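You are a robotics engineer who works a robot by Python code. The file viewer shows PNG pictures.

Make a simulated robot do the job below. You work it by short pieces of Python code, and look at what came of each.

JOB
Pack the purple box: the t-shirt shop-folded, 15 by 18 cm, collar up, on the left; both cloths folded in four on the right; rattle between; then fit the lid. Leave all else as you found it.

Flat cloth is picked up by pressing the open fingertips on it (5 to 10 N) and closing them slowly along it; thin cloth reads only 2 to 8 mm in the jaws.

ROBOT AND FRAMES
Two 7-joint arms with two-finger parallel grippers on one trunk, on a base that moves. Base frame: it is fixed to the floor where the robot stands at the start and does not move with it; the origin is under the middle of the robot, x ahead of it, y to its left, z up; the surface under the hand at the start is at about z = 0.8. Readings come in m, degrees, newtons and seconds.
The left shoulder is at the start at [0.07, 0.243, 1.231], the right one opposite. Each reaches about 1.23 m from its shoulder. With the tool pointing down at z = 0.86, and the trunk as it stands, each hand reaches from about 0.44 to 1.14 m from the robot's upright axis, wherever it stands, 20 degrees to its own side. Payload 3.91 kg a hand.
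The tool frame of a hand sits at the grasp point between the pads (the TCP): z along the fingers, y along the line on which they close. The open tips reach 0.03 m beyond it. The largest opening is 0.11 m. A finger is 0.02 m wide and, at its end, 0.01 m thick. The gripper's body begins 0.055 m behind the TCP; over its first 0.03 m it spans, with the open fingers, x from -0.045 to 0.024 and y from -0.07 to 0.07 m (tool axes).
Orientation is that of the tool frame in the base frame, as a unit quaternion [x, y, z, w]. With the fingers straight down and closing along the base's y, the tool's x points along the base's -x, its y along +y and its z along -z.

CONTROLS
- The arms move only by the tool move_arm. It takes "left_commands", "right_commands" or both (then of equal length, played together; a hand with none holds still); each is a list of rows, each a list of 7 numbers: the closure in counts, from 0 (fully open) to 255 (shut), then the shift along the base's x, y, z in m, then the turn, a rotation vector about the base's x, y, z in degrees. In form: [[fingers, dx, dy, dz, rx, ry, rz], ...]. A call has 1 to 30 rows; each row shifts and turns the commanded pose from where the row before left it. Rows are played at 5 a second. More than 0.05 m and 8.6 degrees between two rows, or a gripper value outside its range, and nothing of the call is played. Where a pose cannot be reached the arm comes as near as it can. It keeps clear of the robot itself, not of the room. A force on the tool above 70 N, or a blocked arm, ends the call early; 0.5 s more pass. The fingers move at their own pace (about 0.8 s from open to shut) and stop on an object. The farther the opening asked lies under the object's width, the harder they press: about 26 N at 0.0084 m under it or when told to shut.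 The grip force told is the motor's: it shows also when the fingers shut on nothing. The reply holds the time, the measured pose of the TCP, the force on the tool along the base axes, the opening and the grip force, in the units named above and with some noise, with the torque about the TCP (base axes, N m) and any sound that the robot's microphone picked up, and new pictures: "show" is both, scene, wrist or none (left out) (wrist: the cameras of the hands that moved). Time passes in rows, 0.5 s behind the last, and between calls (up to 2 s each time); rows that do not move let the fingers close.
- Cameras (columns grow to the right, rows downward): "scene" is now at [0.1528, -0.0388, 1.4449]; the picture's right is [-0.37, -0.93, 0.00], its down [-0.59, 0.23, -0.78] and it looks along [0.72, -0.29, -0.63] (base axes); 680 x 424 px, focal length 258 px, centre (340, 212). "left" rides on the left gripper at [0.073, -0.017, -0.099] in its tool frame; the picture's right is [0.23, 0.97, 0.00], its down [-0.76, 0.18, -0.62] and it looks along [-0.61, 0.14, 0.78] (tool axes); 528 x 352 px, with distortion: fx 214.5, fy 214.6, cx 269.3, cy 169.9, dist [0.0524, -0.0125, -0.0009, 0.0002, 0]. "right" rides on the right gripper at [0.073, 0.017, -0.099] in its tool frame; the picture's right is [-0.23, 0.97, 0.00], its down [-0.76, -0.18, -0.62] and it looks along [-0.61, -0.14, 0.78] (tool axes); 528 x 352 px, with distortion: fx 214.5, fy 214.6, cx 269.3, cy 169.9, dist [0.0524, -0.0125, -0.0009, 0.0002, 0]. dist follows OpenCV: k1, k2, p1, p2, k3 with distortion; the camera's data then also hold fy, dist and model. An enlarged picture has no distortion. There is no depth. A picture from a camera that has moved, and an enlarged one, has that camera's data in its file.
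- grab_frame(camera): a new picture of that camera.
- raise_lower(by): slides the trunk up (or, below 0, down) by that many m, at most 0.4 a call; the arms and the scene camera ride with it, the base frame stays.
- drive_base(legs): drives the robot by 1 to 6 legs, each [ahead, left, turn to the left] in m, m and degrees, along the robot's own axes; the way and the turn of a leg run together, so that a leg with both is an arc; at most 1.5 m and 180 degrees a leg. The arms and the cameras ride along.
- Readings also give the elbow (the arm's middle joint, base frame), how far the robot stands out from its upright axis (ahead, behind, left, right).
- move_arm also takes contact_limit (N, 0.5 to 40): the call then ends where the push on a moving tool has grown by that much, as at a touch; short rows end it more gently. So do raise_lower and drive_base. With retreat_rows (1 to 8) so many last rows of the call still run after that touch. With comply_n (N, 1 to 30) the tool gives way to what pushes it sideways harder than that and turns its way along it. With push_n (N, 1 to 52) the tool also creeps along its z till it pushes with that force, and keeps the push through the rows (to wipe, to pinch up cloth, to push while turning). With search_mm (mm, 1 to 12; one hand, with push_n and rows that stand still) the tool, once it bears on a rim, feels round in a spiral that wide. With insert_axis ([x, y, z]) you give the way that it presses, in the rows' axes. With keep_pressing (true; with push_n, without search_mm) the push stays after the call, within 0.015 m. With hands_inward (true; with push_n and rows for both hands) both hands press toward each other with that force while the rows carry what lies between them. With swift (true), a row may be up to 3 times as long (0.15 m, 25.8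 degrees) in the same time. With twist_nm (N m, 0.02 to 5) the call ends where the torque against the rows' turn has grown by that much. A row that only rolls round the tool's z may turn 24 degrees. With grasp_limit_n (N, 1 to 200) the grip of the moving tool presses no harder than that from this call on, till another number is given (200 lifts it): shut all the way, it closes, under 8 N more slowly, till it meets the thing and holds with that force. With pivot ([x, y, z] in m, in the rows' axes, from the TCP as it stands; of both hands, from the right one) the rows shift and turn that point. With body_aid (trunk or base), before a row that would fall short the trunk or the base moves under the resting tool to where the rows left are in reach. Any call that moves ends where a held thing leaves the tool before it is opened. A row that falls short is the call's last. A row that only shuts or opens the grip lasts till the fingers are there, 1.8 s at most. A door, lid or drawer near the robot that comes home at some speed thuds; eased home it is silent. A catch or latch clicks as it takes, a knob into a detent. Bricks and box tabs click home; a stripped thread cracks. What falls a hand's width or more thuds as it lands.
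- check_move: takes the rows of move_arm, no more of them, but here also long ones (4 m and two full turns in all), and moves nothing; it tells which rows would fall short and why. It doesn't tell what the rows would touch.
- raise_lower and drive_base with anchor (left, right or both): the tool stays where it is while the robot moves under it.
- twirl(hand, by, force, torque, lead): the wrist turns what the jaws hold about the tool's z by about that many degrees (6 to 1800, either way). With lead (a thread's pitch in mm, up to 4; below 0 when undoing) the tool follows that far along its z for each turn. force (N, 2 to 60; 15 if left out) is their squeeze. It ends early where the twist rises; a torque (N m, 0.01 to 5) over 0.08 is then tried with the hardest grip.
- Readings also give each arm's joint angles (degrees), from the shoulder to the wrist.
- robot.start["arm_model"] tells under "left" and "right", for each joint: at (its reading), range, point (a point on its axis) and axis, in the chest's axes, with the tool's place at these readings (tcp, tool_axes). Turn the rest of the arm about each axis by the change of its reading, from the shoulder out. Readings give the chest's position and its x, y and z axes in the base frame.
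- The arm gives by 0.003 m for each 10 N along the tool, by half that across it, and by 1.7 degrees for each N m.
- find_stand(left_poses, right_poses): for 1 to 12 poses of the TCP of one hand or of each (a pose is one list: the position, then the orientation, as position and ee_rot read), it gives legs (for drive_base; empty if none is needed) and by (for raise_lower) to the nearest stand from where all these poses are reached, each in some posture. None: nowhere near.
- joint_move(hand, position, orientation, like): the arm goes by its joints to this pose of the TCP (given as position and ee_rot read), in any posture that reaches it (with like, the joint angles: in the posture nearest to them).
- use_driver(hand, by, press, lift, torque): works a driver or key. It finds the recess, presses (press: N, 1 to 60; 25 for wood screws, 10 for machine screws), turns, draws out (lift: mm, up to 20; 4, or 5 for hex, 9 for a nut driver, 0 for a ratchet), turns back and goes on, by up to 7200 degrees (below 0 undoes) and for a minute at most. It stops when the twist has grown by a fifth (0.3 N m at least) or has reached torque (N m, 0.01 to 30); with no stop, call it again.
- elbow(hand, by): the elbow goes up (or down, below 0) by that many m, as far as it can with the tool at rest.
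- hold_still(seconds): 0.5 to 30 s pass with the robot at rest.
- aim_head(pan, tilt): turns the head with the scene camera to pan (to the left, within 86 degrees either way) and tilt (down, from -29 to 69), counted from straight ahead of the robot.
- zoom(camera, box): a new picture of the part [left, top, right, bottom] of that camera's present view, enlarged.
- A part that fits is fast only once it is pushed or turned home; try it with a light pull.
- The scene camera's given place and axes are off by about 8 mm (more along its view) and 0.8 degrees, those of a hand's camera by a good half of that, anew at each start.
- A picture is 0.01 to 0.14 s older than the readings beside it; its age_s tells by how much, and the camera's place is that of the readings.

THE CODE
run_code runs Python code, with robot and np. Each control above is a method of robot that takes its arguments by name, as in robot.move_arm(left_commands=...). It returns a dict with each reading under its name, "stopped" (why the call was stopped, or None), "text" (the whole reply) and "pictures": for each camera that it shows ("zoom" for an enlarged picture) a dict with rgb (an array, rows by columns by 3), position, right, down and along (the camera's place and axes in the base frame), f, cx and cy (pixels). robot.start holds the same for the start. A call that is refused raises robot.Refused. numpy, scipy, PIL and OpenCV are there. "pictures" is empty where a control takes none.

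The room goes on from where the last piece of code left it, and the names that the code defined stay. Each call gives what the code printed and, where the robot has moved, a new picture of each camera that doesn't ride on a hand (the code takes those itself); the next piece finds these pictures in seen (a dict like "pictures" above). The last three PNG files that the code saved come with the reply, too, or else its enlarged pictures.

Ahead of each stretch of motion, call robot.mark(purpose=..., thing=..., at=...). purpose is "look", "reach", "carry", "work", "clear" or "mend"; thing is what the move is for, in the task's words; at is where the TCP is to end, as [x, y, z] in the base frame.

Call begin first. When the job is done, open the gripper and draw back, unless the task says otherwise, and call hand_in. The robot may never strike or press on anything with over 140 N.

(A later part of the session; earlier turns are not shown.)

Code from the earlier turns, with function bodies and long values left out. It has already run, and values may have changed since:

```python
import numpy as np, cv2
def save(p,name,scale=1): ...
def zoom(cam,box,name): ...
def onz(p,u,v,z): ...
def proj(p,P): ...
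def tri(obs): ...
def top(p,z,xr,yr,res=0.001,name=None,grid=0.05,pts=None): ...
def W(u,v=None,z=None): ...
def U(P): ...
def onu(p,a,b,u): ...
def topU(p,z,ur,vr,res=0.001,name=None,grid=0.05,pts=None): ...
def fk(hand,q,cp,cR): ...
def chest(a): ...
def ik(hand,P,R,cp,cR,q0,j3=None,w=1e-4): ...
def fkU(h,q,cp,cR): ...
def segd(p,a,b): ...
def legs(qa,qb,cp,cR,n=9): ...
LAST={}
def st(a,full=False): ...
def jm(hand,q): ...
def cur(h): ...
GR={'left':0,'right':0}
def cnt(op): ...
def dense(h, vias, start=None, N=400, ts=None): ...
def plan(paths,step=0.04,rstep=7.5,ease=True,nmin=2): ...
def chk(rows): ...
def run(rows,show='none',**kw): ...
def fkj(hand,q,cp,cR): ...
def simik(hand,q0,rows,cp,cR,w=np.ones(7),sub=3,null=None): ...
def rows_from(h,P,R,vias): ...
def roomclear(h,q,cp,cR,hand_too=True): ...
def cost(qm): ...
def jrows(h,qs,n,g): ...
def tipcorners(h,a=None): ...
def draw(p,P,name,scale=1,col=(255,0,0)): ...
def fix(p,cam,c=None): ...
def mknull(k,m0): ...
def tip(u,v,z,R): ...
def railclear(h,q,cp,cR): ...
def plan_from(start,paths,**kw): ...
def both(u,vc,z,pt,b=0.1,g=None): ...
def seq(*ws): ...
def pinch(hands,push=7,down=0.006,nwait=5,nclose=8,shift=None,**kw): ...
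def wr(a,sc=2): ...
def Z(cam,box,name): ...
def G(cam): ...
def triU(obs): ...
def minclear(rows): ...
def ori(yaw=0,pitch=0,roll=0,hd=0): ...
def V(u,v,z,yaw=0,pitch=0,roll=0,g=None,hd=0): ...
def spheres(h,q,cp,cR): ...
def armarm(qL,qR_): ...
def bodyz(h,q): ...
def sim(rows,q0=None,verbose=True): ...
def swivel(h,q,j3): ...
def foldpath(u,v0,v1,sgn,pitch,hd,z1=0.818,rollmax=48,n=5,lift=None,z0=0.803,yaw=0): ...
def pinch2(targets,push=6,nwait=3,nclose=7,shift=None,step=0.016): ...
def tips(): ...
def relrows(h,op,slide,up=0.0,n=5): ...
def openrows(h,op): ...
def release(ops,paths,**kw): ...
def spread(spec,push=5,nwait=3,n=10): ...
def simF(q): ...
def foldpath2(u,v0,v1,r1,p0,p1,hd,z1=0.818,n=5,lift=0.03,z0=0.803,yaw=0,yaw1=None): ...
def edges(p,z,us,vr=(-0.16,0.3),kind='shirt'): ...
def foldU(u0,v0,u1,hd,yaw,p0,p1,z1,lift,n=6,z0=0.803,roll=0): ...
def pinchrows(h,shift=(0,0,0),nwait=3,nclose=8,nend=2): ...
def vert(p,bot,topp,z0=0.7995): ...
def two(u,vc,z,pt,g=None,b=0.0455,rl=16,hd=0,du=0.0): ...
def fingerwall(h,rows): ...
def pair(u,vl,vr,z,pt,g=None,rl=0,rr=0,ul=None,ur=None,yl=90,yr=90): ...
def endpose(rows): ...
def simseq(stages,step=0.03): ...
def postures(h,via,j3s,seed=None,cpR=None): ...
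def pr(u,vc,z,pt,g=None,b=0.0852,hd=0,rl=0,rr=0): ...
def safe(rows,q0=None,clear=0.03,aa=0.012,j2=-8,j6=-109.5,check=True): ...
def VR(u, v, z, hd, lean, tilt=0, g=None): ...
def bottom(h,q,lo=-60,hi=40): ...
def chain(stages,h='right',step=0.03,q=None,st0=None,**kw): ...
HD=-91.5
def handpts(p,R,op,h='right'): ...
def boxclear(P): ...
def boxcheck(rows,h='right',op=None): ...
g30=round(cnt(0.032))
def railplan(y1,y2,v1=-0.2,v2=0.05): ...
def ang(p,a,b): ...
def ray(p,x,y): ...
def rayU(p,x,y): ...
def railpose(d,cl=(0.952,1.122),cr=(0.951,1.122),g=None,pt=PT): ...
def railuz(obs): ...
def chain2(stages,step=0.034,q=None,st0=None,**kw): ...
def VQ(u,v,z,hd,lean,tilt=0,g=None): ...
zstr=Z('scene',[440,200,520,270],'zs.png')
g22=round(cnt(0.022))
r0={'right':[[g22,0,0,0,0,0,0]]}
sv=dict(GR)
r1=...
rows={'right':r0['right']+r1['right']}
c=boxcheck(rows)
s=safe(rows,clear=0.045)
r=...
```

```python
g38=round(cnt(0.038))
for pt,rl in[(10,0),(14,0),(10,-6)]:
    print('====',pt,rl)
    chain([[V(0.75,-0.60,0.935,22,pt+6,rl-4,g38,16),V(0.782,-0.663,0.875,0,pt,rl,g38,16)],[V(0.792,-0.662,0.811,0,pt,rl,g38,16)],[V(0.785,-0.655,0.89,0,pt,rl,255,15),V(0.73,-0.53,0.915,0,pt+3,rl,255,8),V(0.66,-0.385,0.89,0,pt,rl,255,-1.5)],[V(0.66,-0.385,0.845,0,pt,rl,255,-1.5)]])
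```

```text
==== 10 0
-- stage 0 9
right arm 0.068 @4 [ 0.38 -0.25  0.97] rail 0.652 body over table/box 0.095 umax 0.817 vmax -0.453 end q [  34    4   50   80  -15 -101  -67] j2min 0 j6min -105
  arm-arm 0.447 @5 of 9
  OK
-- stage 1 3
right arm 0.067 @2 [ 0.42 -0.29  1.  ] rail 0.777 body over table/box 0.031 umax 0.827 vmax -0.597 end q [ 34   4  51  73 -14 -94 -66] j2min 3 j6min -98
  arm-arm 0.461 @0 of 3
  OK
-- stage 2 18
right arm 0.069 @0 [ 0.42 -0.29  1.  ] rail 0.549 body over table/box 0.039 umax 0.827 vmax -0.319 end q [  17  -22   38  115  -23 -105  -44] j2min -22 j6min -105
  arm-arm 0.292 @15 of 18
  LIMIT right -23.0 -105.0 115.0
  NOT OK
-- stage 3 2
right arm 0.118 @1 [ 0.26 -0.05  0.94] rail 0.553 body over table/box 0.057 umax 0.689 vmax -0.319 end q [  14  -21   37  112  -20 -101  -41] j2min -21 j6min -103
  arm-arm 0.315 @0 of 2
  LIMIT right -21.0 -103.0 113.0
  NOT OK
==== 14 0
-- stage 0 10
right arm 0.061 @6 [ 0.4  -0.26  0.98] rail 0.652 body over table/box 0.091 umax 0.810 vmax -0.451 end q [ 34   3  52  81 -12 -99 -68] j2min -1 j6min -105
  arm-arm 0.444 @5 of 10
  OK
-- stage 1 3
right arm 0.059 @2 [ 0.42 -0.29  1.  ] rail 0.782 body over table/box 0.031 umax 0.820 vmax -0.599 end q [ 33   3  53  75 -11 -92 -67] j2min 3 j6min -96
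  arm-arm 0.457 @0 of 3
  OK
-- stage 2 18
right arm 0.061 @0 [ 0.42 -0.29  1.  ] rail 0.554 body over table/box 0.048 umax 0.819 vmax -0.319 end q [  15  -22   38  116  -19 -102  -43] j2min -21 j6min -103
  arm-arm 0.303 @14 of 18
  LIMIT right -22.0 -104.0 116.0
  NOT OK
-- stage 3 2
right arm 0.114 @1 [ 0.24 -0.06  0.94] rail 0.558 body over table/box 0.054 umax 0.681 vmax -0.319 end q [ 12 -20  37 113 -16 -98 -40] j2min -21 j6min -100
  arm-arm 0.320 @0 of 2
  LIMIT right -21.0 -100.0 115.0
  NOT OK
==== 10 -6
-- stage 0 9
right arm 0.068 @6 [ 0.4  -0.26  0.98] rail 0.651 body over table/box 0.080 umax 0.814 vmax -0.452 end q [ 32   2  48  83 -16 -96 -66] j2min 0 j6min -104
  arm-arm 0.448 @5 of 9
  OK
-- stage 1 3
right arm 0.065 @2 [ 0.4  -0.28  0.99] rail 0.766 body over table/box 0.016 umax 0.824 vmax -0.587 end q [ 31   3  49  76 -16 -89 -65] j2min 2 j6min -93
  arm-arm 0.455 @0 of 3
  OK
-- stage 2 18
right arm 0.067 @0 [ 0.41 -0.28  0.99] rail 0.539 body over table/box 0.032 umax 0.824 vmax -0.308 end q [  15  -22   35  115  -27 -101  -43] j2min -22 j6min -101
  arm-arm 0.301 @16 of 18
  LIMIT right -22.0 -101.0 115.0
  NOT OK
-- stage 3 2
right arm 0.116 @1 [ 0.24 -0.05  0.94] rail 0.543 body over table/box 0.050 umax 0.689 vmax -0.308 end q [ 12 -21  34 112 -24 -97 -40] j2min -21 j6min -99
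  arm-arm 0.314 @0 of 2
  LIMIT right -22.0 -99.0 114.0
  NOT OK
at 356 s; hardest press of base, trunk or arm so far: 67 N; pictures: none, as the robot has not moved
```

```python
pt=10
ra=plan({'right':[V(0.75,-0.60,0.935,22,pt+6,-4,g38,16),V(0.782,-0.663,0.875,0,pt,0,g38,16),V(0.792,-0.662,0.811,0,pt,0,g38,16),V(0.785,-0.655,0.89,0,pt,0,255,15),V(0.745,-0.565,0.912,0,pt+3,0,255,11)]},step=0.03,rstep=8)
s=safe(ra,check=False); q=s['right']; cp,cR=chest(LAST)
for j3 in(45,40,35,30,25,20):
    qq=swivel('right',q,j3); print('--',np.round(qq),fkU('right',qq,cp,cR)[2][3].round(3),'clear %.3f'%roomclear('right',qq,cp,cR,False))
    rb=plan_from({'right':V(0.745,-0.565,0.912,0,pt+3,0,255,11)[:2]},{'right':[V(0.69,-0.45,0.91,0,pt+3,0,255,4),V(0.66,-0.385,0.885,0,pt,0,255,-1.5),V(0.66,-0.385,0.845,0,pt,0,255,-1.5)]},step=0.03)
    sim(rb,{'right':qq})
```

```text
right arm 0.067 @11 [ 0.41 -0.27  0.99] rail 0.647 body over table/box 0.031 umax 0.827 vmax -0.446 end q [  31   -7   50   97  -18 -105  -63] j2min -7 j6min -105
  arm-arm 0.374 @26 of 27
  OK
-- [  28.   -4.   45.   97.  -12. -106.  -58.] [ 0.379 -0.214  0.967] clear 0.095
right arm 0.103 @0 [ 0.37 -0.2   0.96] rail 0.551 body over table/box 0.057 umax 0.767 vmax -0.319 end q [  13  -20   36  112  -19 -101  -40] j2min -21 j6min -106
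  arm-arm 0.311 @8 of 12
-- [  24.   -0.   40.   97.   -6. -107.  -52.] [ 0.352 -0.247  0.953] clear 0.073
right arm 0.081 @0 [ 0.35 -0.24  0.95] rail 0.551 body over table/box 0.057 umax 0.767 vmax -0.319 end q [  11  -17   33  112  -15 -102  -36] j2min -17 j6min -108
  arm-arm 0.349 @8 of 12
-- [  21.    4.   35.   97.    0. -108.  -46.] [ 0.325 -0.284  0.943] clear 0.050
right arm 0.058 @0 [ 0.32 -0.27  0.94] rail 0.551 body over table/box 0.057 umax 0.767 vmax -0.319 end q [   8  -13   29  112  -11 -104  -31] j2min -12 j6min -109
  arm-arm 0.397 @9 of 12
-- [  18.    9.   30.   97.    7. -107.  -40.] [ 0.298 -0.324  0.939] clear 0.026
right arm 0.034 @0 [ 0.29 -0.32  0.93] rail 0.551 body over table/box 0.057 umax 0.767 vmax -0.319 end q [   6   -7   23  112   -6 -105  -24] j2min -7 j6min -109
  arm-arm 0.455 @11 of 12
-- [  15.   14.   25.   97.   14. -106.  -34.] [ 0.273 -0.368  0.94 ] clear 0.003
right arm 0.010 @0 [ 0.27 -0.36  0.94] rail 0.551 body over table/box 0.057 umax 0.767 vmax -0.319 end q [   3    0   17  112    2 -105  -16] j2min 0 j6min -109
  arm-arm 0.493 @9 of 12
-- [  13.   19.   20.   97.   21. -104.  -27.] [ 0.25  -0.414  0.949] clear -0.016
right arm -0.012 @0 [ 0.24 -0.41  0.94] rail 0.551 body over table/box 0.057 umax 0.767 vmax -0.319 end q [   1    7   12  112    9 -104   -7] j2min 7 j6min -109
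  arm-arm 0.511 @9 of 12
at 356 s; hardest press of base, trunk or arm so far: 67 N; pictures: none, as the robot has not moved
```

```python
mid=V(0.735,-0.505,0.912,0,pt+4,0,255,9)
ra=plan({'right':[V(0.75,-0.60,0.935,22,pt+6,-4,g38,16),V(0.782,-0.663,0.875,0,pt,0,g38,16),V(0.792,-0.662,0.811,0,pt,0,g38,16),V(0.785,-0.655,0.89,0,pt,0,255,15),mid]},step=0.03,rstep=8)
s=safe(ra,check=False); q=s['right']; cp,cR=chest(LAST); print(fkU('right',q,cp,cR)[2][3].round(3))
for j3 in(35,30,25,20):
    qq=swivel('right',q,j3); print('--',np.round(qq),fkU('right',qq,cp,cR)[2][3].round(3),'clear %.3f'%roomclear('right',qq,cp,cR,False))
    rb=plan_from({'right':mid[:2]},{'right':[V(0.675,-0.41,0.90,0,pt+4,0,255,2),V(0.66,-0.385,0.88,0,pt+2,0,255,-1.5),V(0.66,-0.385,0.845,0,pt,0,255,-1.5)]},step=0.03)
    sim(rb,{'right':qq})
```

```text
right arm 0.067 @11 [ 0.4  -0.27  0.98] rail 0.633 body over table/box 0.031 umax 0.827 vmax -0.441 end q [  29  -13   49  103  -20 -104  -60] j2min -13 j6min -105
  arm-arm 0.334 @30 of 31
  LIMIT right -13.0 -106.0 113.0
  NOT OK
[ 0.387 -0.128  0.981]
-- [  20.   -3.   35.  103.   -4. -107.  -45.] [ 0.317 -0.22   0.935] clear 0.105
right arm 0.107 @0 [ 0.31 -0.21  0.93] rail 0.554 body over table/box 0.057 umax 0.750 vmax -0.319 end q [   9  -14   30  112  -13 -103  -33] j2min -15 j6min -107
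  arm-arm 0.376 @5 of 8
-- [  17.    2.   30.  103.    2. -108.  -39.] [ 0.291 -0.262  0.927] clear 0.080
right arm 0.091 @0 [ 0.28 -0.25  0.92] rail 0.554 body over table/box 0.057 umax 0.750 vmax -0.319 end q [   7  -10   26  112   -8 -104  -28] j2min -9 j6min -108
  arm-arm 0.428 @5 of 8
-- [  14.    7.   25.  103.    9. -107.  -32.] [ 0.266 -0.309  0.924] clear 0.055
right arm 0.064 @0 [ 0.26 -0.3   0.92] rail 0.554 body over table/box 0.057 umax 0.750 vmax -0.319 end q [   4   -3   20  112   -2 -105  -20] j2min -3 j6min -107
  arm-arm 0.480 @5 of 8
-- [  12.   13.   20.  103.   15. -106.  -25.] [ 0.243 -0.358  0.928] clear 0.029
right arm 0.037 @0 [ 0.23 -0.35  0.92] rail 0.554 body over table/box 0.057 umax 0.750 vmax -0.319 end q [   2    4   14  112    5 -105  -11] j2min 3 j6min -107
  arm-arm 0.507 @5 of 8
at 356 s; hardest press of base, trunk or arm so far: 67 N; pictures: none, as the robot has not moved
```

```python
rows=plan({'right':[V(0.745,-0.595,0.935,24,pt+6,-4,g38,16),V(0.782,-0.664,0.872,0,pt,0,g38,16)]},step=0.028,rstep=7.5)
c=boxcheck(rows); s=safe(rows,clear=0.055)
if s['ok'] and c>0.01:
    robot.mark(purpose="reach",thing="rattle",at=W(0.787,-0.663,0.841).tolist())
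    a=run(rows,show='wrist'); wr(a); tips()
    r=G('right'); t=topU(r,0.8145,(0.70,0.88),(-0.74,-0.58),0.0003,'t.png',grid=0.02)
    zr=Z('right',[200,20,350,170],'z.png')
```

```text
{'front': (np.float64(0.1259), 0), 'far': (np.float64(0.0345), 7), 'left': (np.float64(0.3069), 0), 'right': (np.float64(0.0345), 7), 'div': (np.float64(0.138), 0)} 10
right arm 0.066 @5 [ 0.38 -0.25  0.97] rail 0.651 body over table/box 0.091 umax 0.817 vmax -0.451 end q [  34    4   50   79  -15 -100  -67] j2min 0 j6min -105
  arm-arm 0.448 @5 of 10
10 rows: every row is in reach
  OK
t 358.5 stopped None
  left U [0.637  0.2844 0.9693] F [ 0.2 -0.1 -0.2] open 0.0304 grip 0.0 elb [0.085 0.425 0.916] q [ -7  18  -7 130   8 -84 107]
  right U [ 0.7773 -0.6666  0.9008] F [-0.5 -0.   0.2] open 0.0382 grip 0.0 elb [ 0.428 -0.294  1.002] q [  34    4   50   79  -14 -101  -66]
   ["right joints allow a turn about the tool's z of: [270.0, -150.0]", 'hardest press of base, trunk or arm so far: 67 N', 'stops so far: 3, the hardest at 87 N']
left tip [0.6547 0.2842 0.945 ]
right tip [ 0.7822 -0.6651  0.8713]
at 359 s; hardest press of base, trunk or arm so far: 67 N; pictures: scene, r.png, t.png, z.png
```

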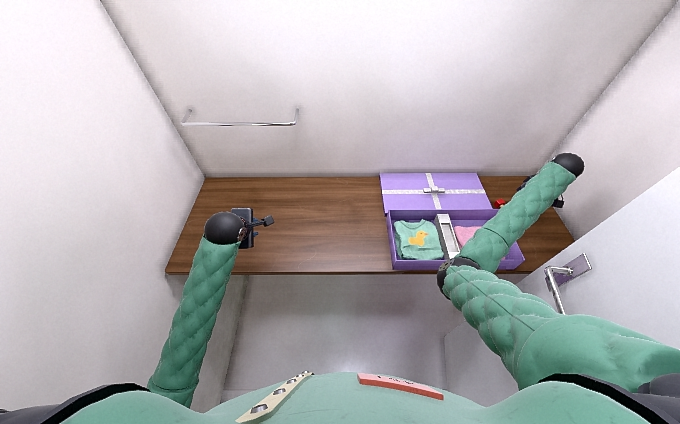

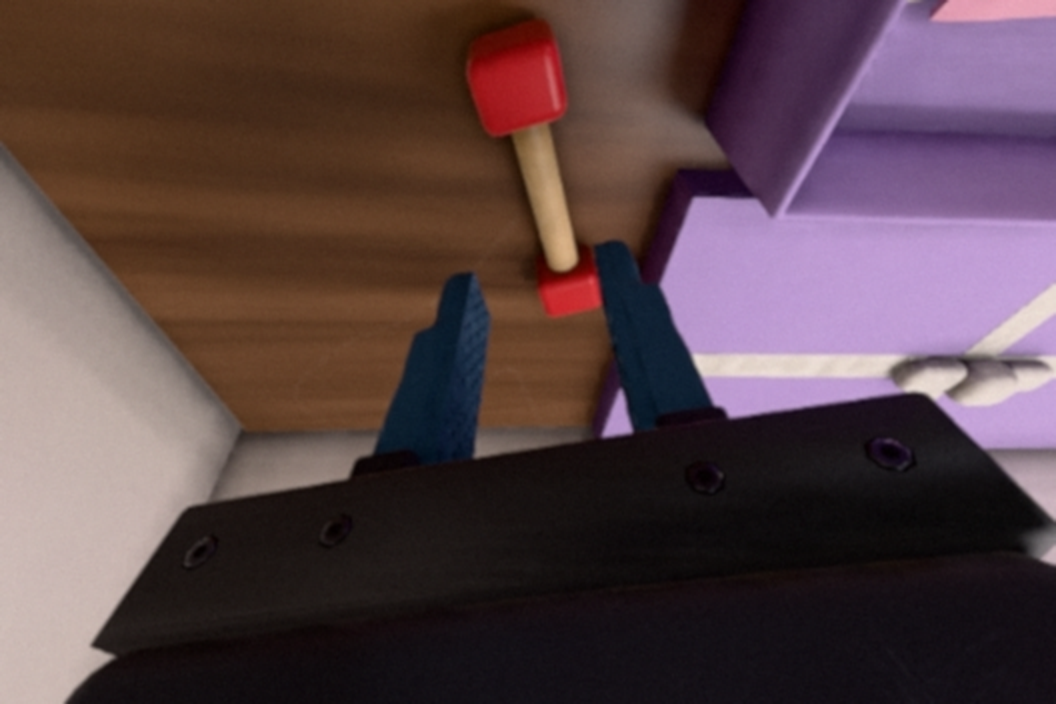

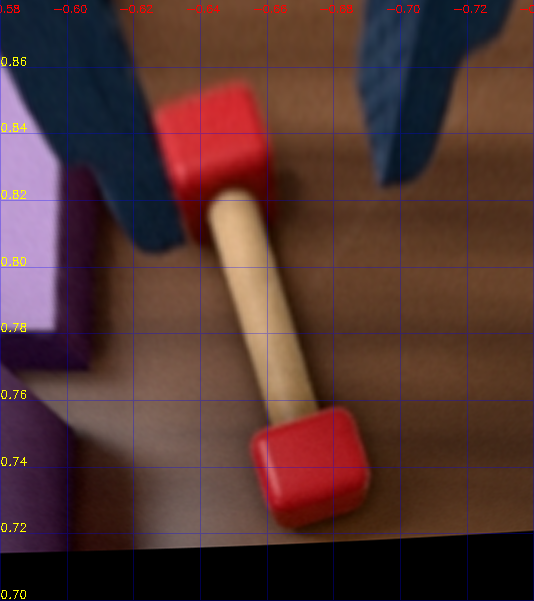

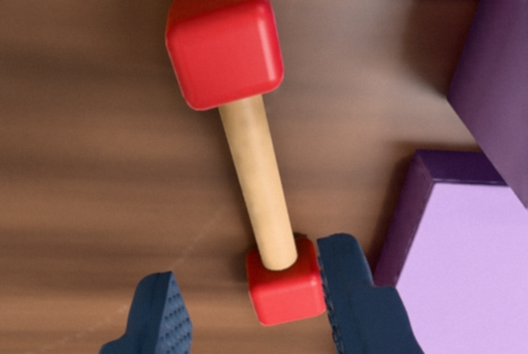

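```python
print(U(r['position']))
rows=plan({'right':[V(0.7835,-0.660,0.84,0,pt,0,g38,16.5),V(0.784,-0.6595,0.8103,0,pt,0,g38,16.5)]},step=0.014)
c=boxcheck(rows); s=safe(rows,clear=0.055)
if s['ok'] and c>0.008:
    a=run(rows,show='wrist'); 
    zr=Z('right',[180,20,380,200],'z.png')
    r=G('right'); t=topU(r,0.8135,(0.70,0.88),(-0.74,-0.58),0.0003,'t.png',grid=0.02); tips()
```

```text
[ 0.6856 -0.676   0.9841]
{'front': (np.float64(0.1438), 5), 'far': (np.float64(0.0242), 5), 'left': (np.float64(0.4112), 5), 'right': (np.float64(0.0217), 5), 'div': (np.float64(0.1921), 5)} 6
right arm 0.061 @5 [ 0.41 -0.29  0.99] rail 0.778 body over table/box 0.024 umax 0.821 vmax -0.596 end q [ 33   4  51  75 -13 -94 -66] j2min 3 j6min -99
  arm-arm 0.463 @1 of 6
6 rows: every row is in reach
  OK
t 360.9 stopped None
  left U [0.6371 0.2843 0.9693] F [ 0.2 -0.3  0. ] open 0.0304 grip 0.0 elb [0.085 0.425 0.916] q [ -7  18  -7 130   8 -84 107]
  right U [ 0.7784 -0.6603  0.8402] F [-0.2 -0.1  0. ] open 0.0382 grip 0.1 elb [ 0.415 -0.29   0.991] q [ 32   4  51  75 -13 -94 -66]
   ["right joints allow a turn about the tool's z of: [270.0, -150.0]", 'hardest press of base, trunk or arm so far: 67 N', 'stops so far: 3, the hardest at 87 N']
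left tip [0.6548 0.2842 0.945 ]
right tip [ 0.7833 -0.659   0.8106]
at 361 s; hardest press of base, trunk or arm so far: 67 N; pictures: scene, z.png, t.png
```

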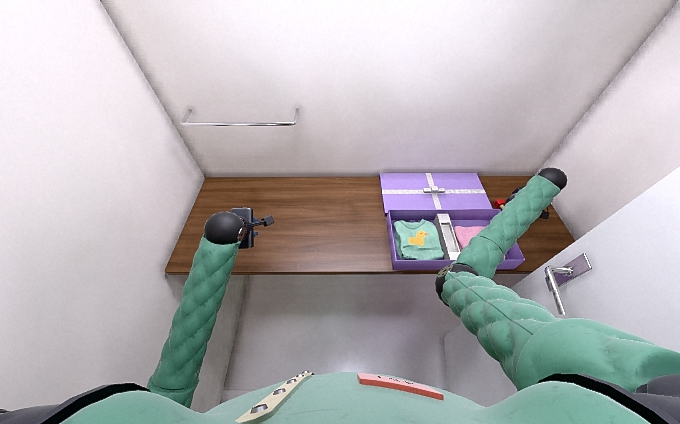

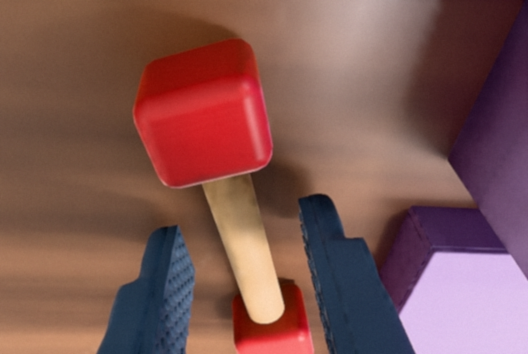

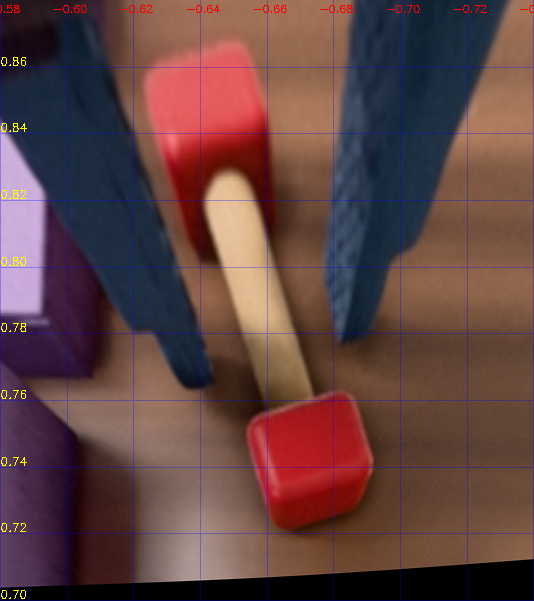

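```python
a=run({'right':[[205,0,0,0,0,0,0],[235,0,0,0,0,0,0],[255,0,0,0,0,0,0]]},grasp_limit_n=20); tips()
zg=Z('right',[180,20,380,200],'z0.png')
print(a['right_opening'],a['right_finger_force'])
if 0.010<a['right_opening']<0.018:
    mid=V(0.738,-0.525,0.914,0,pt+4,0,255,9.5)
    rows=plan({'right':[V(0.782,-0.658,0.85,0,pt,0,255,16.5),V(0.776,-0.645,0.90,0,pt+1,0,255,15),mid]},step=0.026)
    s=safe(rows,clear=0.055,j2=-12)
    if s['ok']:
        robot.mark(purpose="carry",thing="rattle",at=W(0.655,-0.383,0.872).tolist())
        a=run(rows,show='wrist'); wr(a); tips()
        zh=Z('right',[180,20,380,200],'z.png')
        q=LAST['right_joint angles']
        for j3 in(40,35,30,27,25):
            qq=swivel('right',q,j3); print('--',np.round(qq),(fkU('right',qq,*chest(LAST))[2][3]-fkU('right',q,*chest(LAST))[2][3]).round(3),'clear %.3f'%roomclear('right',qq,*chest(LAST),False))
```

```text
t 362.5 stopped None
  left U [0.6372 0.2842 0.9693] F [ 0.3 -0.1 -0.1] open 0.0304 grip 0.2 elb [0.085 0.425 0.916] q [ -7  18  -7 130   8 -84 107]
  right U [ 0.7784 -0.6609  0.8403] F [-0.4 -0.2  0.4] open 0.0127 grip 17.4 elb [ 0.415 -0.291  0.991] q [ 33   4  51  75 -13 -94 -66]
   ["right joints allow a turn about the tool's z of: [270.0, -150.0]", 'hardest press of base, trunk or arm so far: 67 N', 'stops so far: 3, the hardest at 87 N']
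left tip [0.6548 0.2841 0.945 ]
right tip [ 0.7834 -0.6595  0.8108]
0.0127 17.4
right arm 0.062 @0 [ 0.42 -0.29  0.99] rail 0.652 body over table/box 0.036 umax 0.820 vmax -0.462 end q [  30  -11   49  102  -18 -105  -61] j2min -10 j6min -105
  arm-arm 0.349 @11 of 12
12 rows: every row is in reach
  OK
t 363.7 stopped stopped in row 4 (right hand): the held thing left the tool; the commanded pose is now the measured one
  left U [0.6372 0.2846 0.9691] F [ 0.1 -0.2  0. ] open 0.0304 grip 0.1 elb [0.085 0.425 0.915] q [ -7  18  -7 130   8 -84 107]
  right U [ 0.7743 -0.654   0.9081] F [-0.2 -0.3  0. ] open 0.0 grip 5.0 elb [ 0.425 -0.282  0.997] q [  34    3   50   82  -14 -101  -66]
   ["right joints allow a turn about the tool's z of: [270.0, -160.0]", 'hardest press of base, trunk or arm so far: 67 N', 'stops so far: 3, the hardest at 87 N', 'stopped in row 4 (right hand): the held thing left the tool; the commanded pose is now the measured one']
left tip [0.6548 0.2844 0.9449]
right tip [ 0.7795 -0.6526  0.8786]
-- [  28.    9.   40.   82.   -3. -103.  -57.] [-0.047 -0.051 -0.022] clear 0.039
-- [  25.   12.   35.   82.    4. -103.  -52.] [-0.07  -0.081 -0.027] clear 0.023
-- [  23.   16.   30.   82.   10. -102.  -47.] [-0.093 -0.113 -0.028] clear -0.004
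-- [  21.   19.   27.   82.   14. -101.  -44.] [-0.106 -0.133 -0.027] clear -0.021
-- [  20.   20.   25.   82.   16. -101.  -42.] [-0.115 -0.146 -0.025] clear -0.033
at 364 s; hardest press of base, trunk or arm so far: 67 N; pictures: scene, z0.png, r.png, z.png
```

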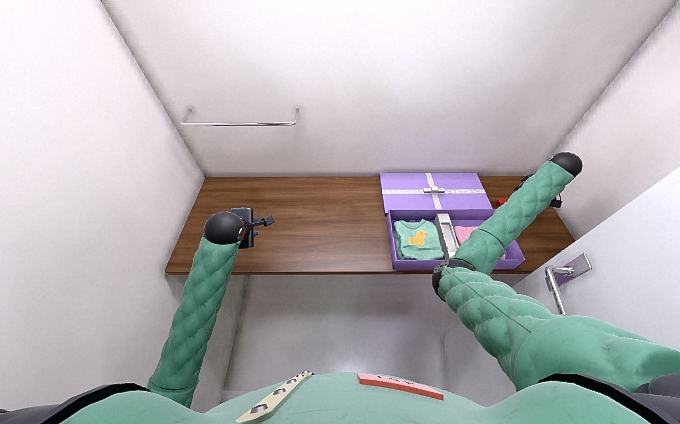

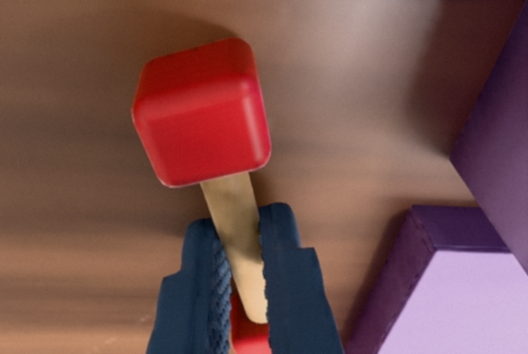

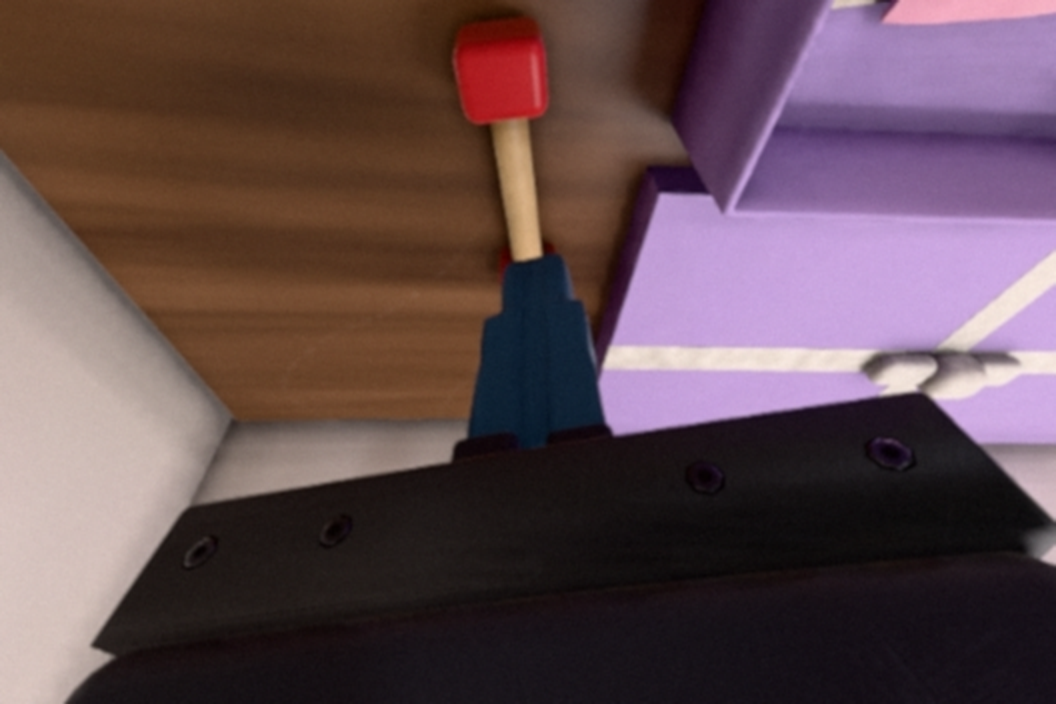

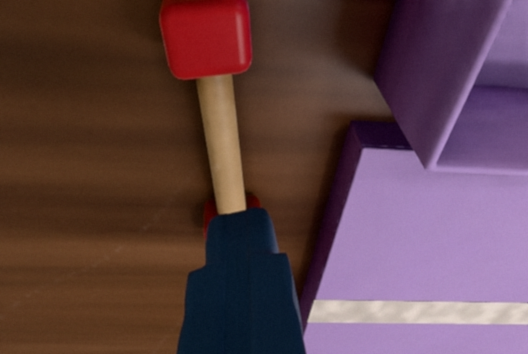

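```python
r=G('right'); t=topU(r,0.8135,(0.70,0.88),(-0.74,-0.58),0.0003,'t.png',grid=0.02)
t=topU(r,0.8275,(0.70,0.88),(-0.74,-0.58),0.0003,'t2.png',grid=0.02)
print(U(r['position']))
```

```text
[ 0.6819 -0.6627  0.9906]
at 364 s; hardest press of base, trunk or arm so far: 67 N; pictures: t.png, t2.png
```

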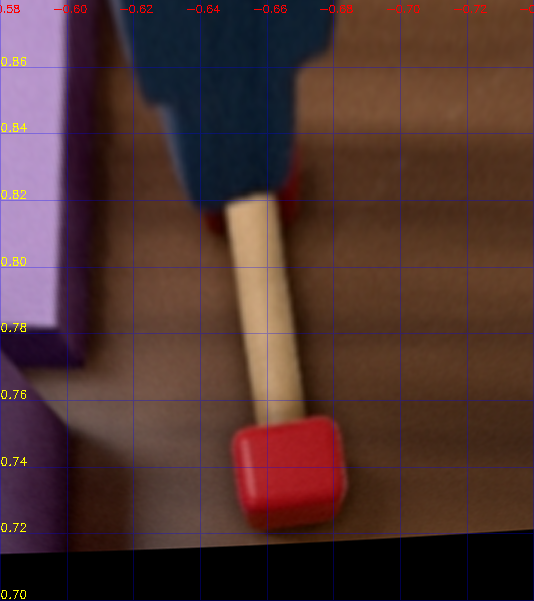

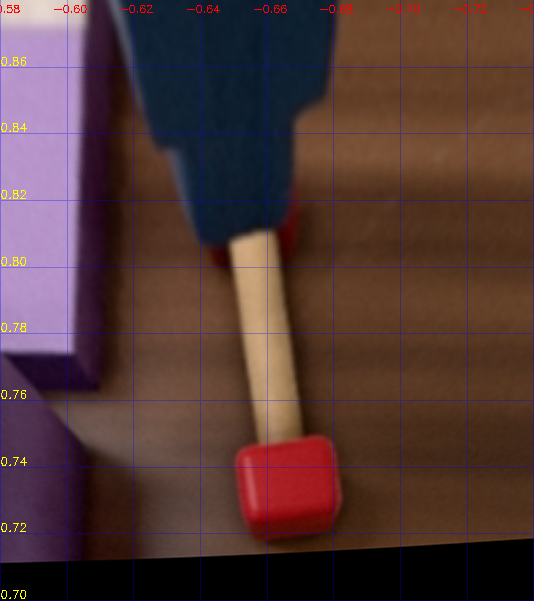

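```python
robot.mark(purpose="mend",thing="rattle",at=W(0.779,-0.661,0.835).tolist())
rows=plan({'right':[V(0.782,-0.658,0.86,0,pt,0,g38,11),V(0.7835,-0.660,0.835,0,pt,0,g38,8),V(0.784,-0.660,0.8048,0,pt,0,g38,8)]},step=0.014)
c=boxcheck(rows); s=safe(rows,clear=0.055)
if s['ok'] and c>0.008:
    a=run(rows); tips()
    zg0=Z('right',[180,20,380,200],'z0.png')
    if not a['stopped'] and a['right_wrist_force'][2]<2:
        a=run({'right':[[205,0,0,0,0,0,0],[235,0,0,0,0,0,0],[255,0,0,0,0,0,0]]},grasp_limit_n=22); tips()
        zg=Z('right',[180,20,380,200],'z.png')
```

```text
{'front': (np.float64(0.136), 7), 'far': (np.float64(0.0175), 7), 'left': (np.float64(0.4116), 7), 'right': (np.float64(0.0137), 7), 'div': (np.float64(0.192), 7)} 8
right arm 0.066 @7 [ 0.42 -0.28  1.  ] rail 0.766 body over table/box 0.018 umax 0.816 vmax -0.590 end q [ 33   3  52  75 -16 -92 -59] j2min 2 j6min -100
  arm-arm 0.450 @4 of 8
8 rows: every row is in reach
  OK
t 365.6 stopped None
  left U [0.6371 0.2843 0.9693] F [ 0.3 -0.3  0. ] open 0.0304 grip 0.1 elb [0.085 0.425 0.915] q [ -7  18  -7 130   8 -84 107]
  right U [ 0.7786 -0.6612  0.8337] F [ 0.1 -0.3  0.4] open 0.0377 grip 0.1 elb [ 0.418 -0.283  0.992] q [ 33   3  52  75 -15 -93 -59]
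   ["right joints allow a turn about the tool's z of: [260.0, -160.0]", 'hardest press of base, trunk or arm so far: 67 N', 'stops so far: 3, the hardest at 87 N']
left tip [0.6548 0.2842 0.945 ]
right tip [ 0.7836 -0.6604  0.8041]
t 367.3 stopped None
  left U [0.6372 0.2843 0.9693] F [ 0.1 -0.3  0. ] open 0.0304 grip 0.0 elb [0.085 0.425 0.915] q [ -7  18  -7 130   8 -84 107]
  right U [ 0.7787 -0.6612  0.8337] F [-0.3 -0.2  0.3] open 0.0125 grip 25.8 elb [ 0.42  -0.281  0.993] q [ 33   3  52  75 -16 -92 -59]
   ["right joints allow a turn about the tool's z of: [260.0, -160.0]", 'hardest press of base, trunk or arm so far: 67 N', 'stops so far: 3, the hardest at 87 N']
left tip [0.6549 0.2842 0.945 ]
right tip [ 0.7839 -0.6604  0.8042]
at 367 s; hardest press of base, trunk or arm so far: 67 N; pictures: scene, z0.png, z.png
```

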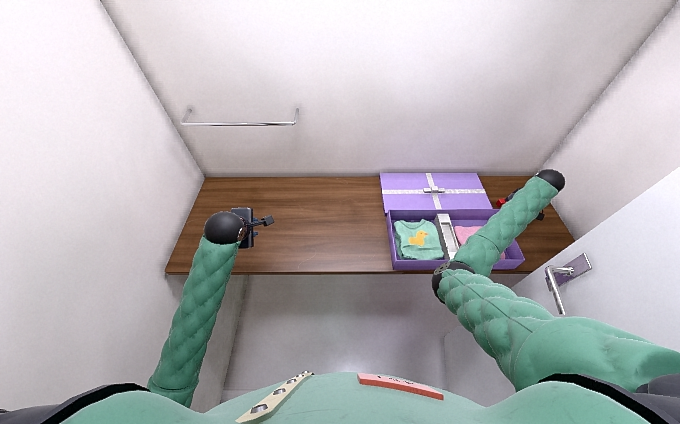

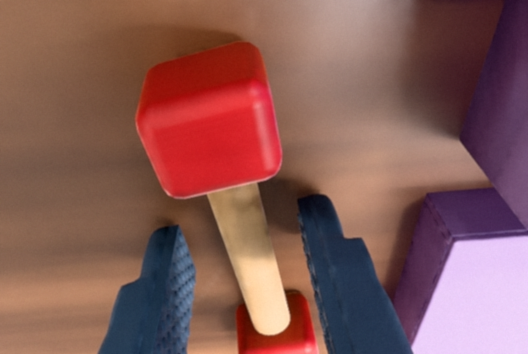

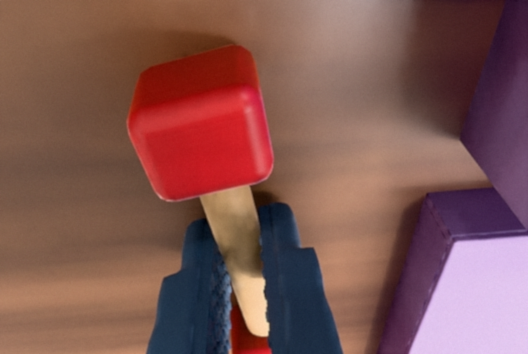

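```python
P0=U(cur('right')[0]); R00=cur('right')[1].copy(); rg=G('right')
mid=V(0.738,-0.53,0.914,0,pt+4,0,255,8)
rows=plan({'right':[V(0.783,-0.659,0.845,0,pt,0,255,8),V(0.776,-0.645,0.898,0,pt+1,0,255,8),mid]},step=0.02)
s=safe(rows,clear=0.055,j2=-12)
if s['ok']:
    robot.mark(purpose="carry",thing="rattle",at=W(0.655,-0.383,0.872).tolist())
    a=run(rows,show='wrist'); wr(a); tips()
    zh=Z('right',[180,20,380,200],'z.png')
    q=LAST['right_joint angles']
    for j3 in(40,35,30,27,25):
        qq=swivel('right',q,j3); print('--',np.round(qq),(fkU('right',qq,*chest(LAST))[2][3]-fkU('right',q,*chest(LAST))[2][3]).round(3),'clear %.3f'%roomclear('right',qq,*chest(LAST),False))
```

```text
right arm 0.067 @0 [ 0.42 -0.28  1.  ] rail 0.654 body over table/box 0.026 umax 0.818 vmax -0.466 end q [  30  -11   49  101  -18 -105  -60] j2min -10 j6min -104
  arm-arm 0.350 @15 of 16
16 rows: every row is in reach
  OK
t 371.5 stopped None
  left U [0.6372 0.2853 0.969 ] F [ 0.3 -0.3 -0.1] open 0.0304 grip 0.0 elb [0.087 0.425 0.915] q [ -7  18  -7 130   8 -84 107]
  right U [ 0.7313 -0.5308  0.9439] F [-0.  -0.3 -0.3] open 0.0125 grip 26.4 elb [ 0.392 -0.159  0.976] q [  30  -10   48  101  -17 -105  -59]
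   ["right joints allow a turn about the tool's z of: [20.0, -180.0]", 'hardest press of base, trunk or arm so far: 67 N', 'stops so far: 3, the hardest at 87 N']
left tip [0.6549 0.2852 0.9448]
right tip [ 0.7383 -0.5298  0.9148]
-- [  24.   -4.   40.  101.   -8. -107.  -49.] [-0.044 -0.053 -0.029] clear 0.103
-- [  20.    0.   35.  101.   -2. -108.  -43.] [-0.071 -0.091 -0.041] clear 0.080
-- [  17.    5.   30.  101.    5. -107.  -37.] [-0.098 -0.134 -0.048] clear 0.056
-- [  15.    8.   27.  101.    9. -107.  -33.] [-0.113 -0.161 -0.049] clear 0.041
-- [  14.   10.   25.  101.   12. -106.  -30.] [-0.123 -0.18  -0.049] clear 0.031
at 372 s; hardest press of base, trunk or arm so far: 67 N; pictures: scene, r.png, z.png
```

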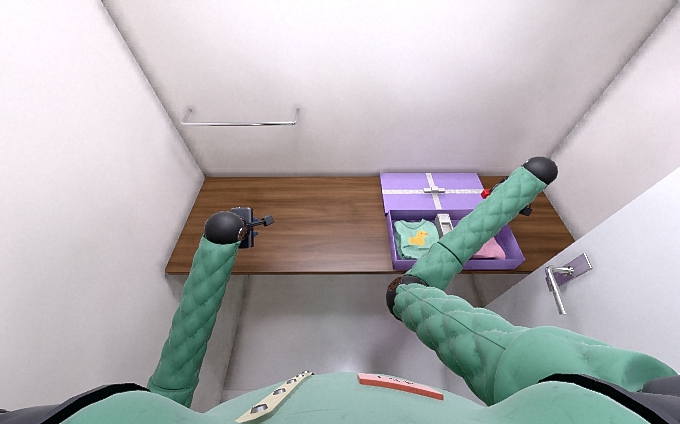

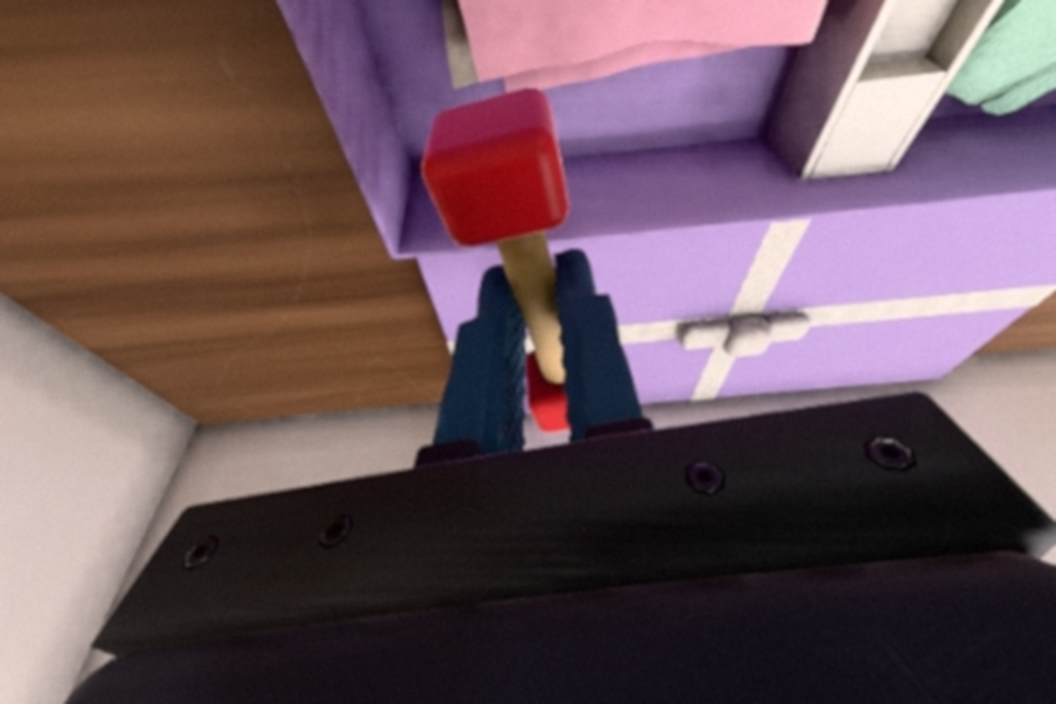

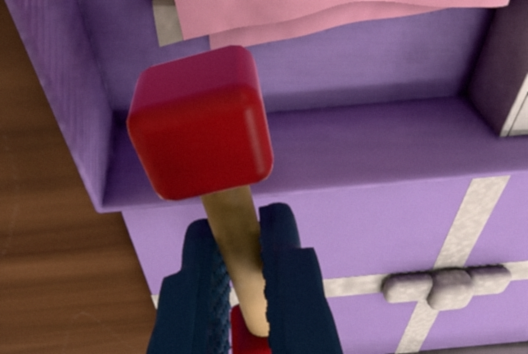

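```python
rlid1=G('right')
a=robot.elbow(hand='right',by=-0.046); st(a)
rows=plan({'right':[V(0.69,-0.43,0.905,0,pt+4,0,255,3),V(0.662,-0.384,0.876,0,pt+1,0,255,-1.5)]},step=0.024)
c=boxcheck(rows,op=0.013); s=safe(rows,clear=0.045,j2=-11.5)
if s['ok'] and not a['stopped']:
    a=run(rows,show='wrist'); wr(a); tips()
    r=G('right'); t=topU(r,0.843,(0.56,0.78),(-0.46,-0.31),0.00025,'t.png',grid=0.02)
```

```text
t 372.7 stopped None
  left U [0.637  0.2845 0.9695] F [ 0.2 -0.1  0. ] open 0.0304 grip 0.0 elb [0.087 0.425 0.915] q [ -7  18  -7 130   8 -84 107]
  right U [ 0.7312 -0.5315  0.9433] F [-0.2 -0.1 -0.2] open 0.0125 grip 25.9 elb [ 0.319 -0.252  0.934] q [  20    1   35  101   -1 -108  -43]
   ['hardest press of base, trunk or arm so far: 67 N', 'stops so far: 3, the hardest at 87 N']
{'front': (np.float64(0.0941), 8), 'far': (np.float64(0.0467), 0), 'left': (np.float64(0.1623), 8), 'right': (np.float64(0.062), 0), 'div': (np.float64(0.031), 8)} 9
right arm 0.087 @0 [ 0.31 -0.24  0.93] rail 0.551 body over table/box 0.088 umax 0.758 vmax -0.318 end q [  10  -13   29  114  -11 -106  -32] j2min -13 j6min -107
  arm-arm 0.396 @8 of 9
  LIMIT right -13.0 -108.0 114.0
  NOT OK
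at 373 s; hardest press of base, trunk or arm so far: 67 N; pictures: scene
```

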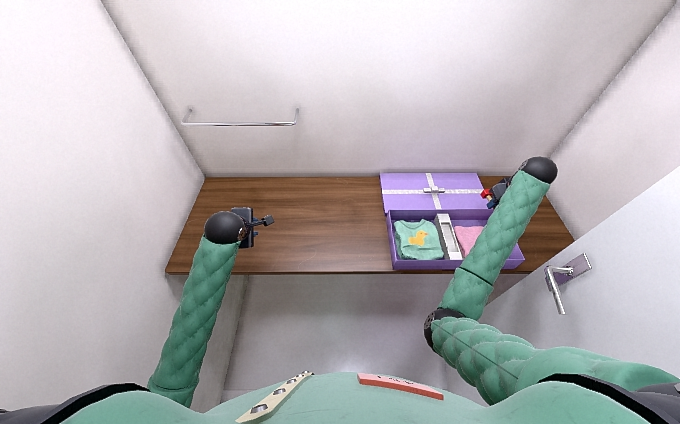

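```python
a=robot.elbow(hand='right',by=-0.01); st(a)
rows=plan({'right':[V(0.69,-0.43,0.905,0,pt+4,0,255,3),V(0.662,-0.384,0.876,0,pt+1,0,255,-1.5)]},step=0.024)
c=boxcheck(rows,op=0.013); s=safe(rows,clear=0.03,j2=-11.5)
if s['ok'] and not a['stopped']:
    a=run(rows,show='wrist'); wr(a); tips()
    r=G('right'); t=topU(r,0.843,(0.56,0.78),(-0.46,-0.31),0.00025,'t.png',grid=0.02)
```

```text
t 373.4 stopped None
  left U [0.6366 0.284  0.9696] F [ 0.4 -0.2  0. ] open 0.0304 grip 0.0 elb [0.087 0.425 0.915] q [ -7  18  -7 130   8 -84 107]
  right U [ 0.7303 -0.5324  0.9429] F [-0.  -0.2  0. ] open 0.0125 grip 26.3 elb [ 0.295 -0.29   0.927] q [  17    5   30  101    4 -107  -37]
   ['hardest press of base, trunk or arm so far: 67 N', 'stops so far: 3, the hardest at 87 N']
{'front': (np.float64(0.0941), 8), 'far': (np.float64(0.0465), 0), 'left': (np.float64(0.1623), 8), 'right': (np.float64(0.0611), 0), 'div': (np.float64(0.031), 8)} 9
right arm 0.065 @0 [ 0.29 -0.28  0.93] rail 0.552 body over table/box 0.088 umax 0.757 vmax -0.318 end q [   7   -8   24  114   -6 -107  -26] j2min -8 j6min -108
  arm-arm 0.443 @8 of 9
9 rows: every row is in reach
  OK
t 375.8 stopped None
  left U [0.6374 0.2857 0.9688] F [ 0.3 -0.2  0.1] open 0.0304 grip 0.1 elb [0.088 0.425 0.915] q [ -7  18  -7 130   8 -84 107]
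  right U [ 0.6573 -0.3814  0.9062] F [-0.4 -0.2 -0.3] open 0.0125 grip 26.2 elb [ 0.208 -0.165  0.902] q [   7   -8   24  114   -6 -107  -26]
   ["right joints allow a turn about the tool's z of: [0.0, -210.0]", 'hardest press of base, trunk or arm so far: 67 N', 'stops so far: 3, the hardest at 87 N']
left tip [0.655  0.2855 0.9445]
right tip [ 0.663  -0.3817  0.8767]
at 376 s; hardest press of base, trunk or arm so far: 67 N; pictures: scene, r.png, t.png
```

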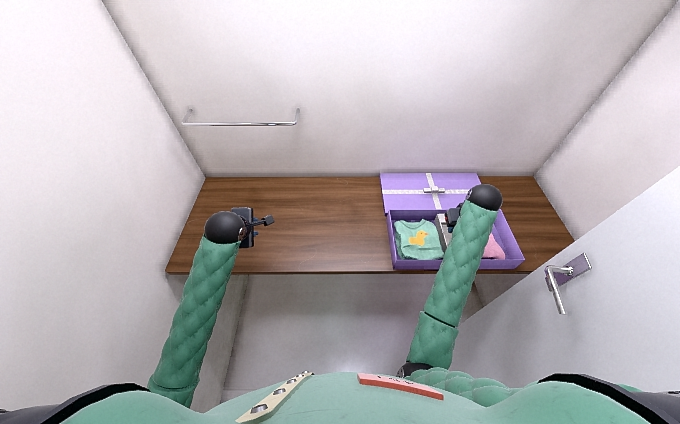

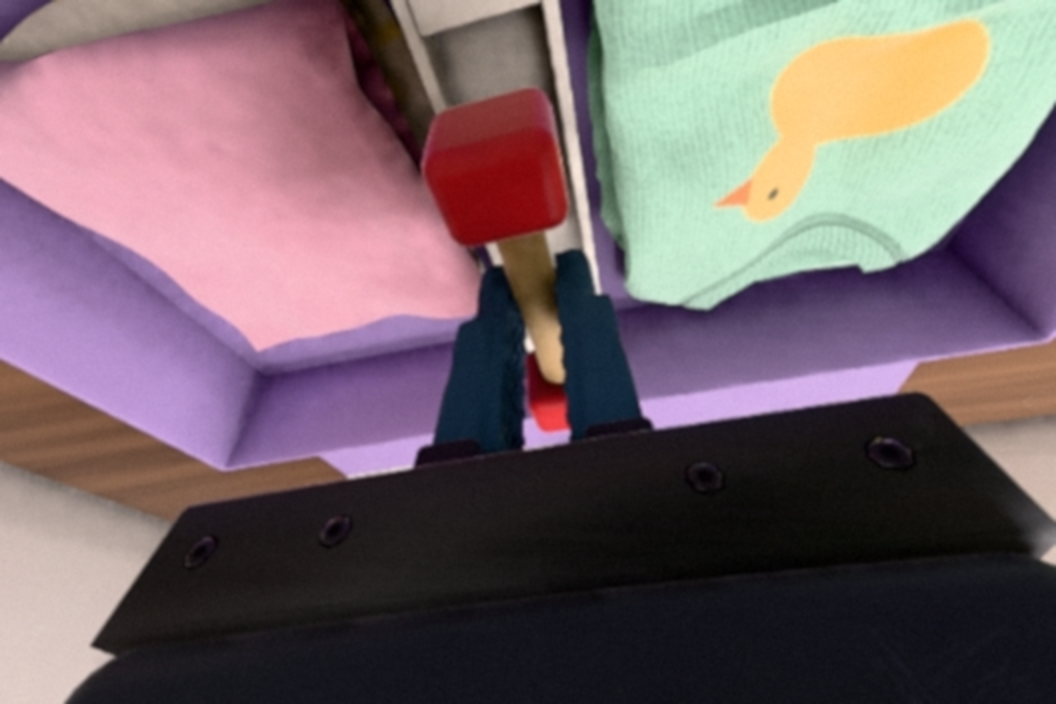

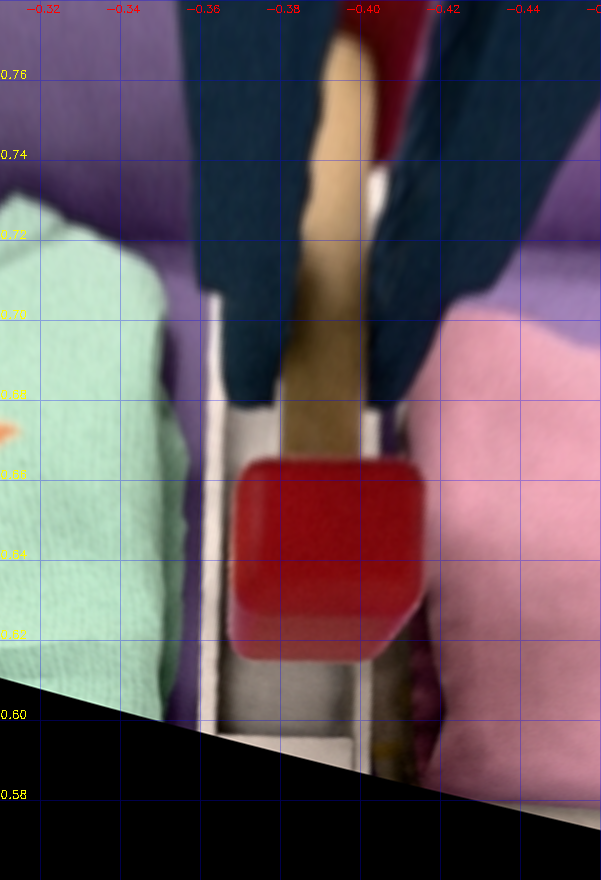

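```python
t=topU(rg,0.8275,(0.70,0.86),(-0.72,-0.60),0.0002,'t.png',grid=0.01)
t=topU(rg,0.8135,(0.70,0.86),(-0.72,-0.60),0.0002,'t2.png',grid=0.01)
t=topU(rlid1,0.843,(0.68,0.80),(-0.44,-0.32),0.0002,'t3.png',grid=0.01)
print(P0,U(rg['position']),U(r['position']),U(rlid1['position']))
```

```text
[ 0.7787 -0.6612  0.8337] [ 0.6866 -0.6572  0.9168] [ 0.5658 -0.3622  0.9879] [ 0.634  -0.5276  1.0208]
at 376 s; hardest press of base, trunk or arm so far: 67 N; pictures: t.png, t2.png, t3.png
```

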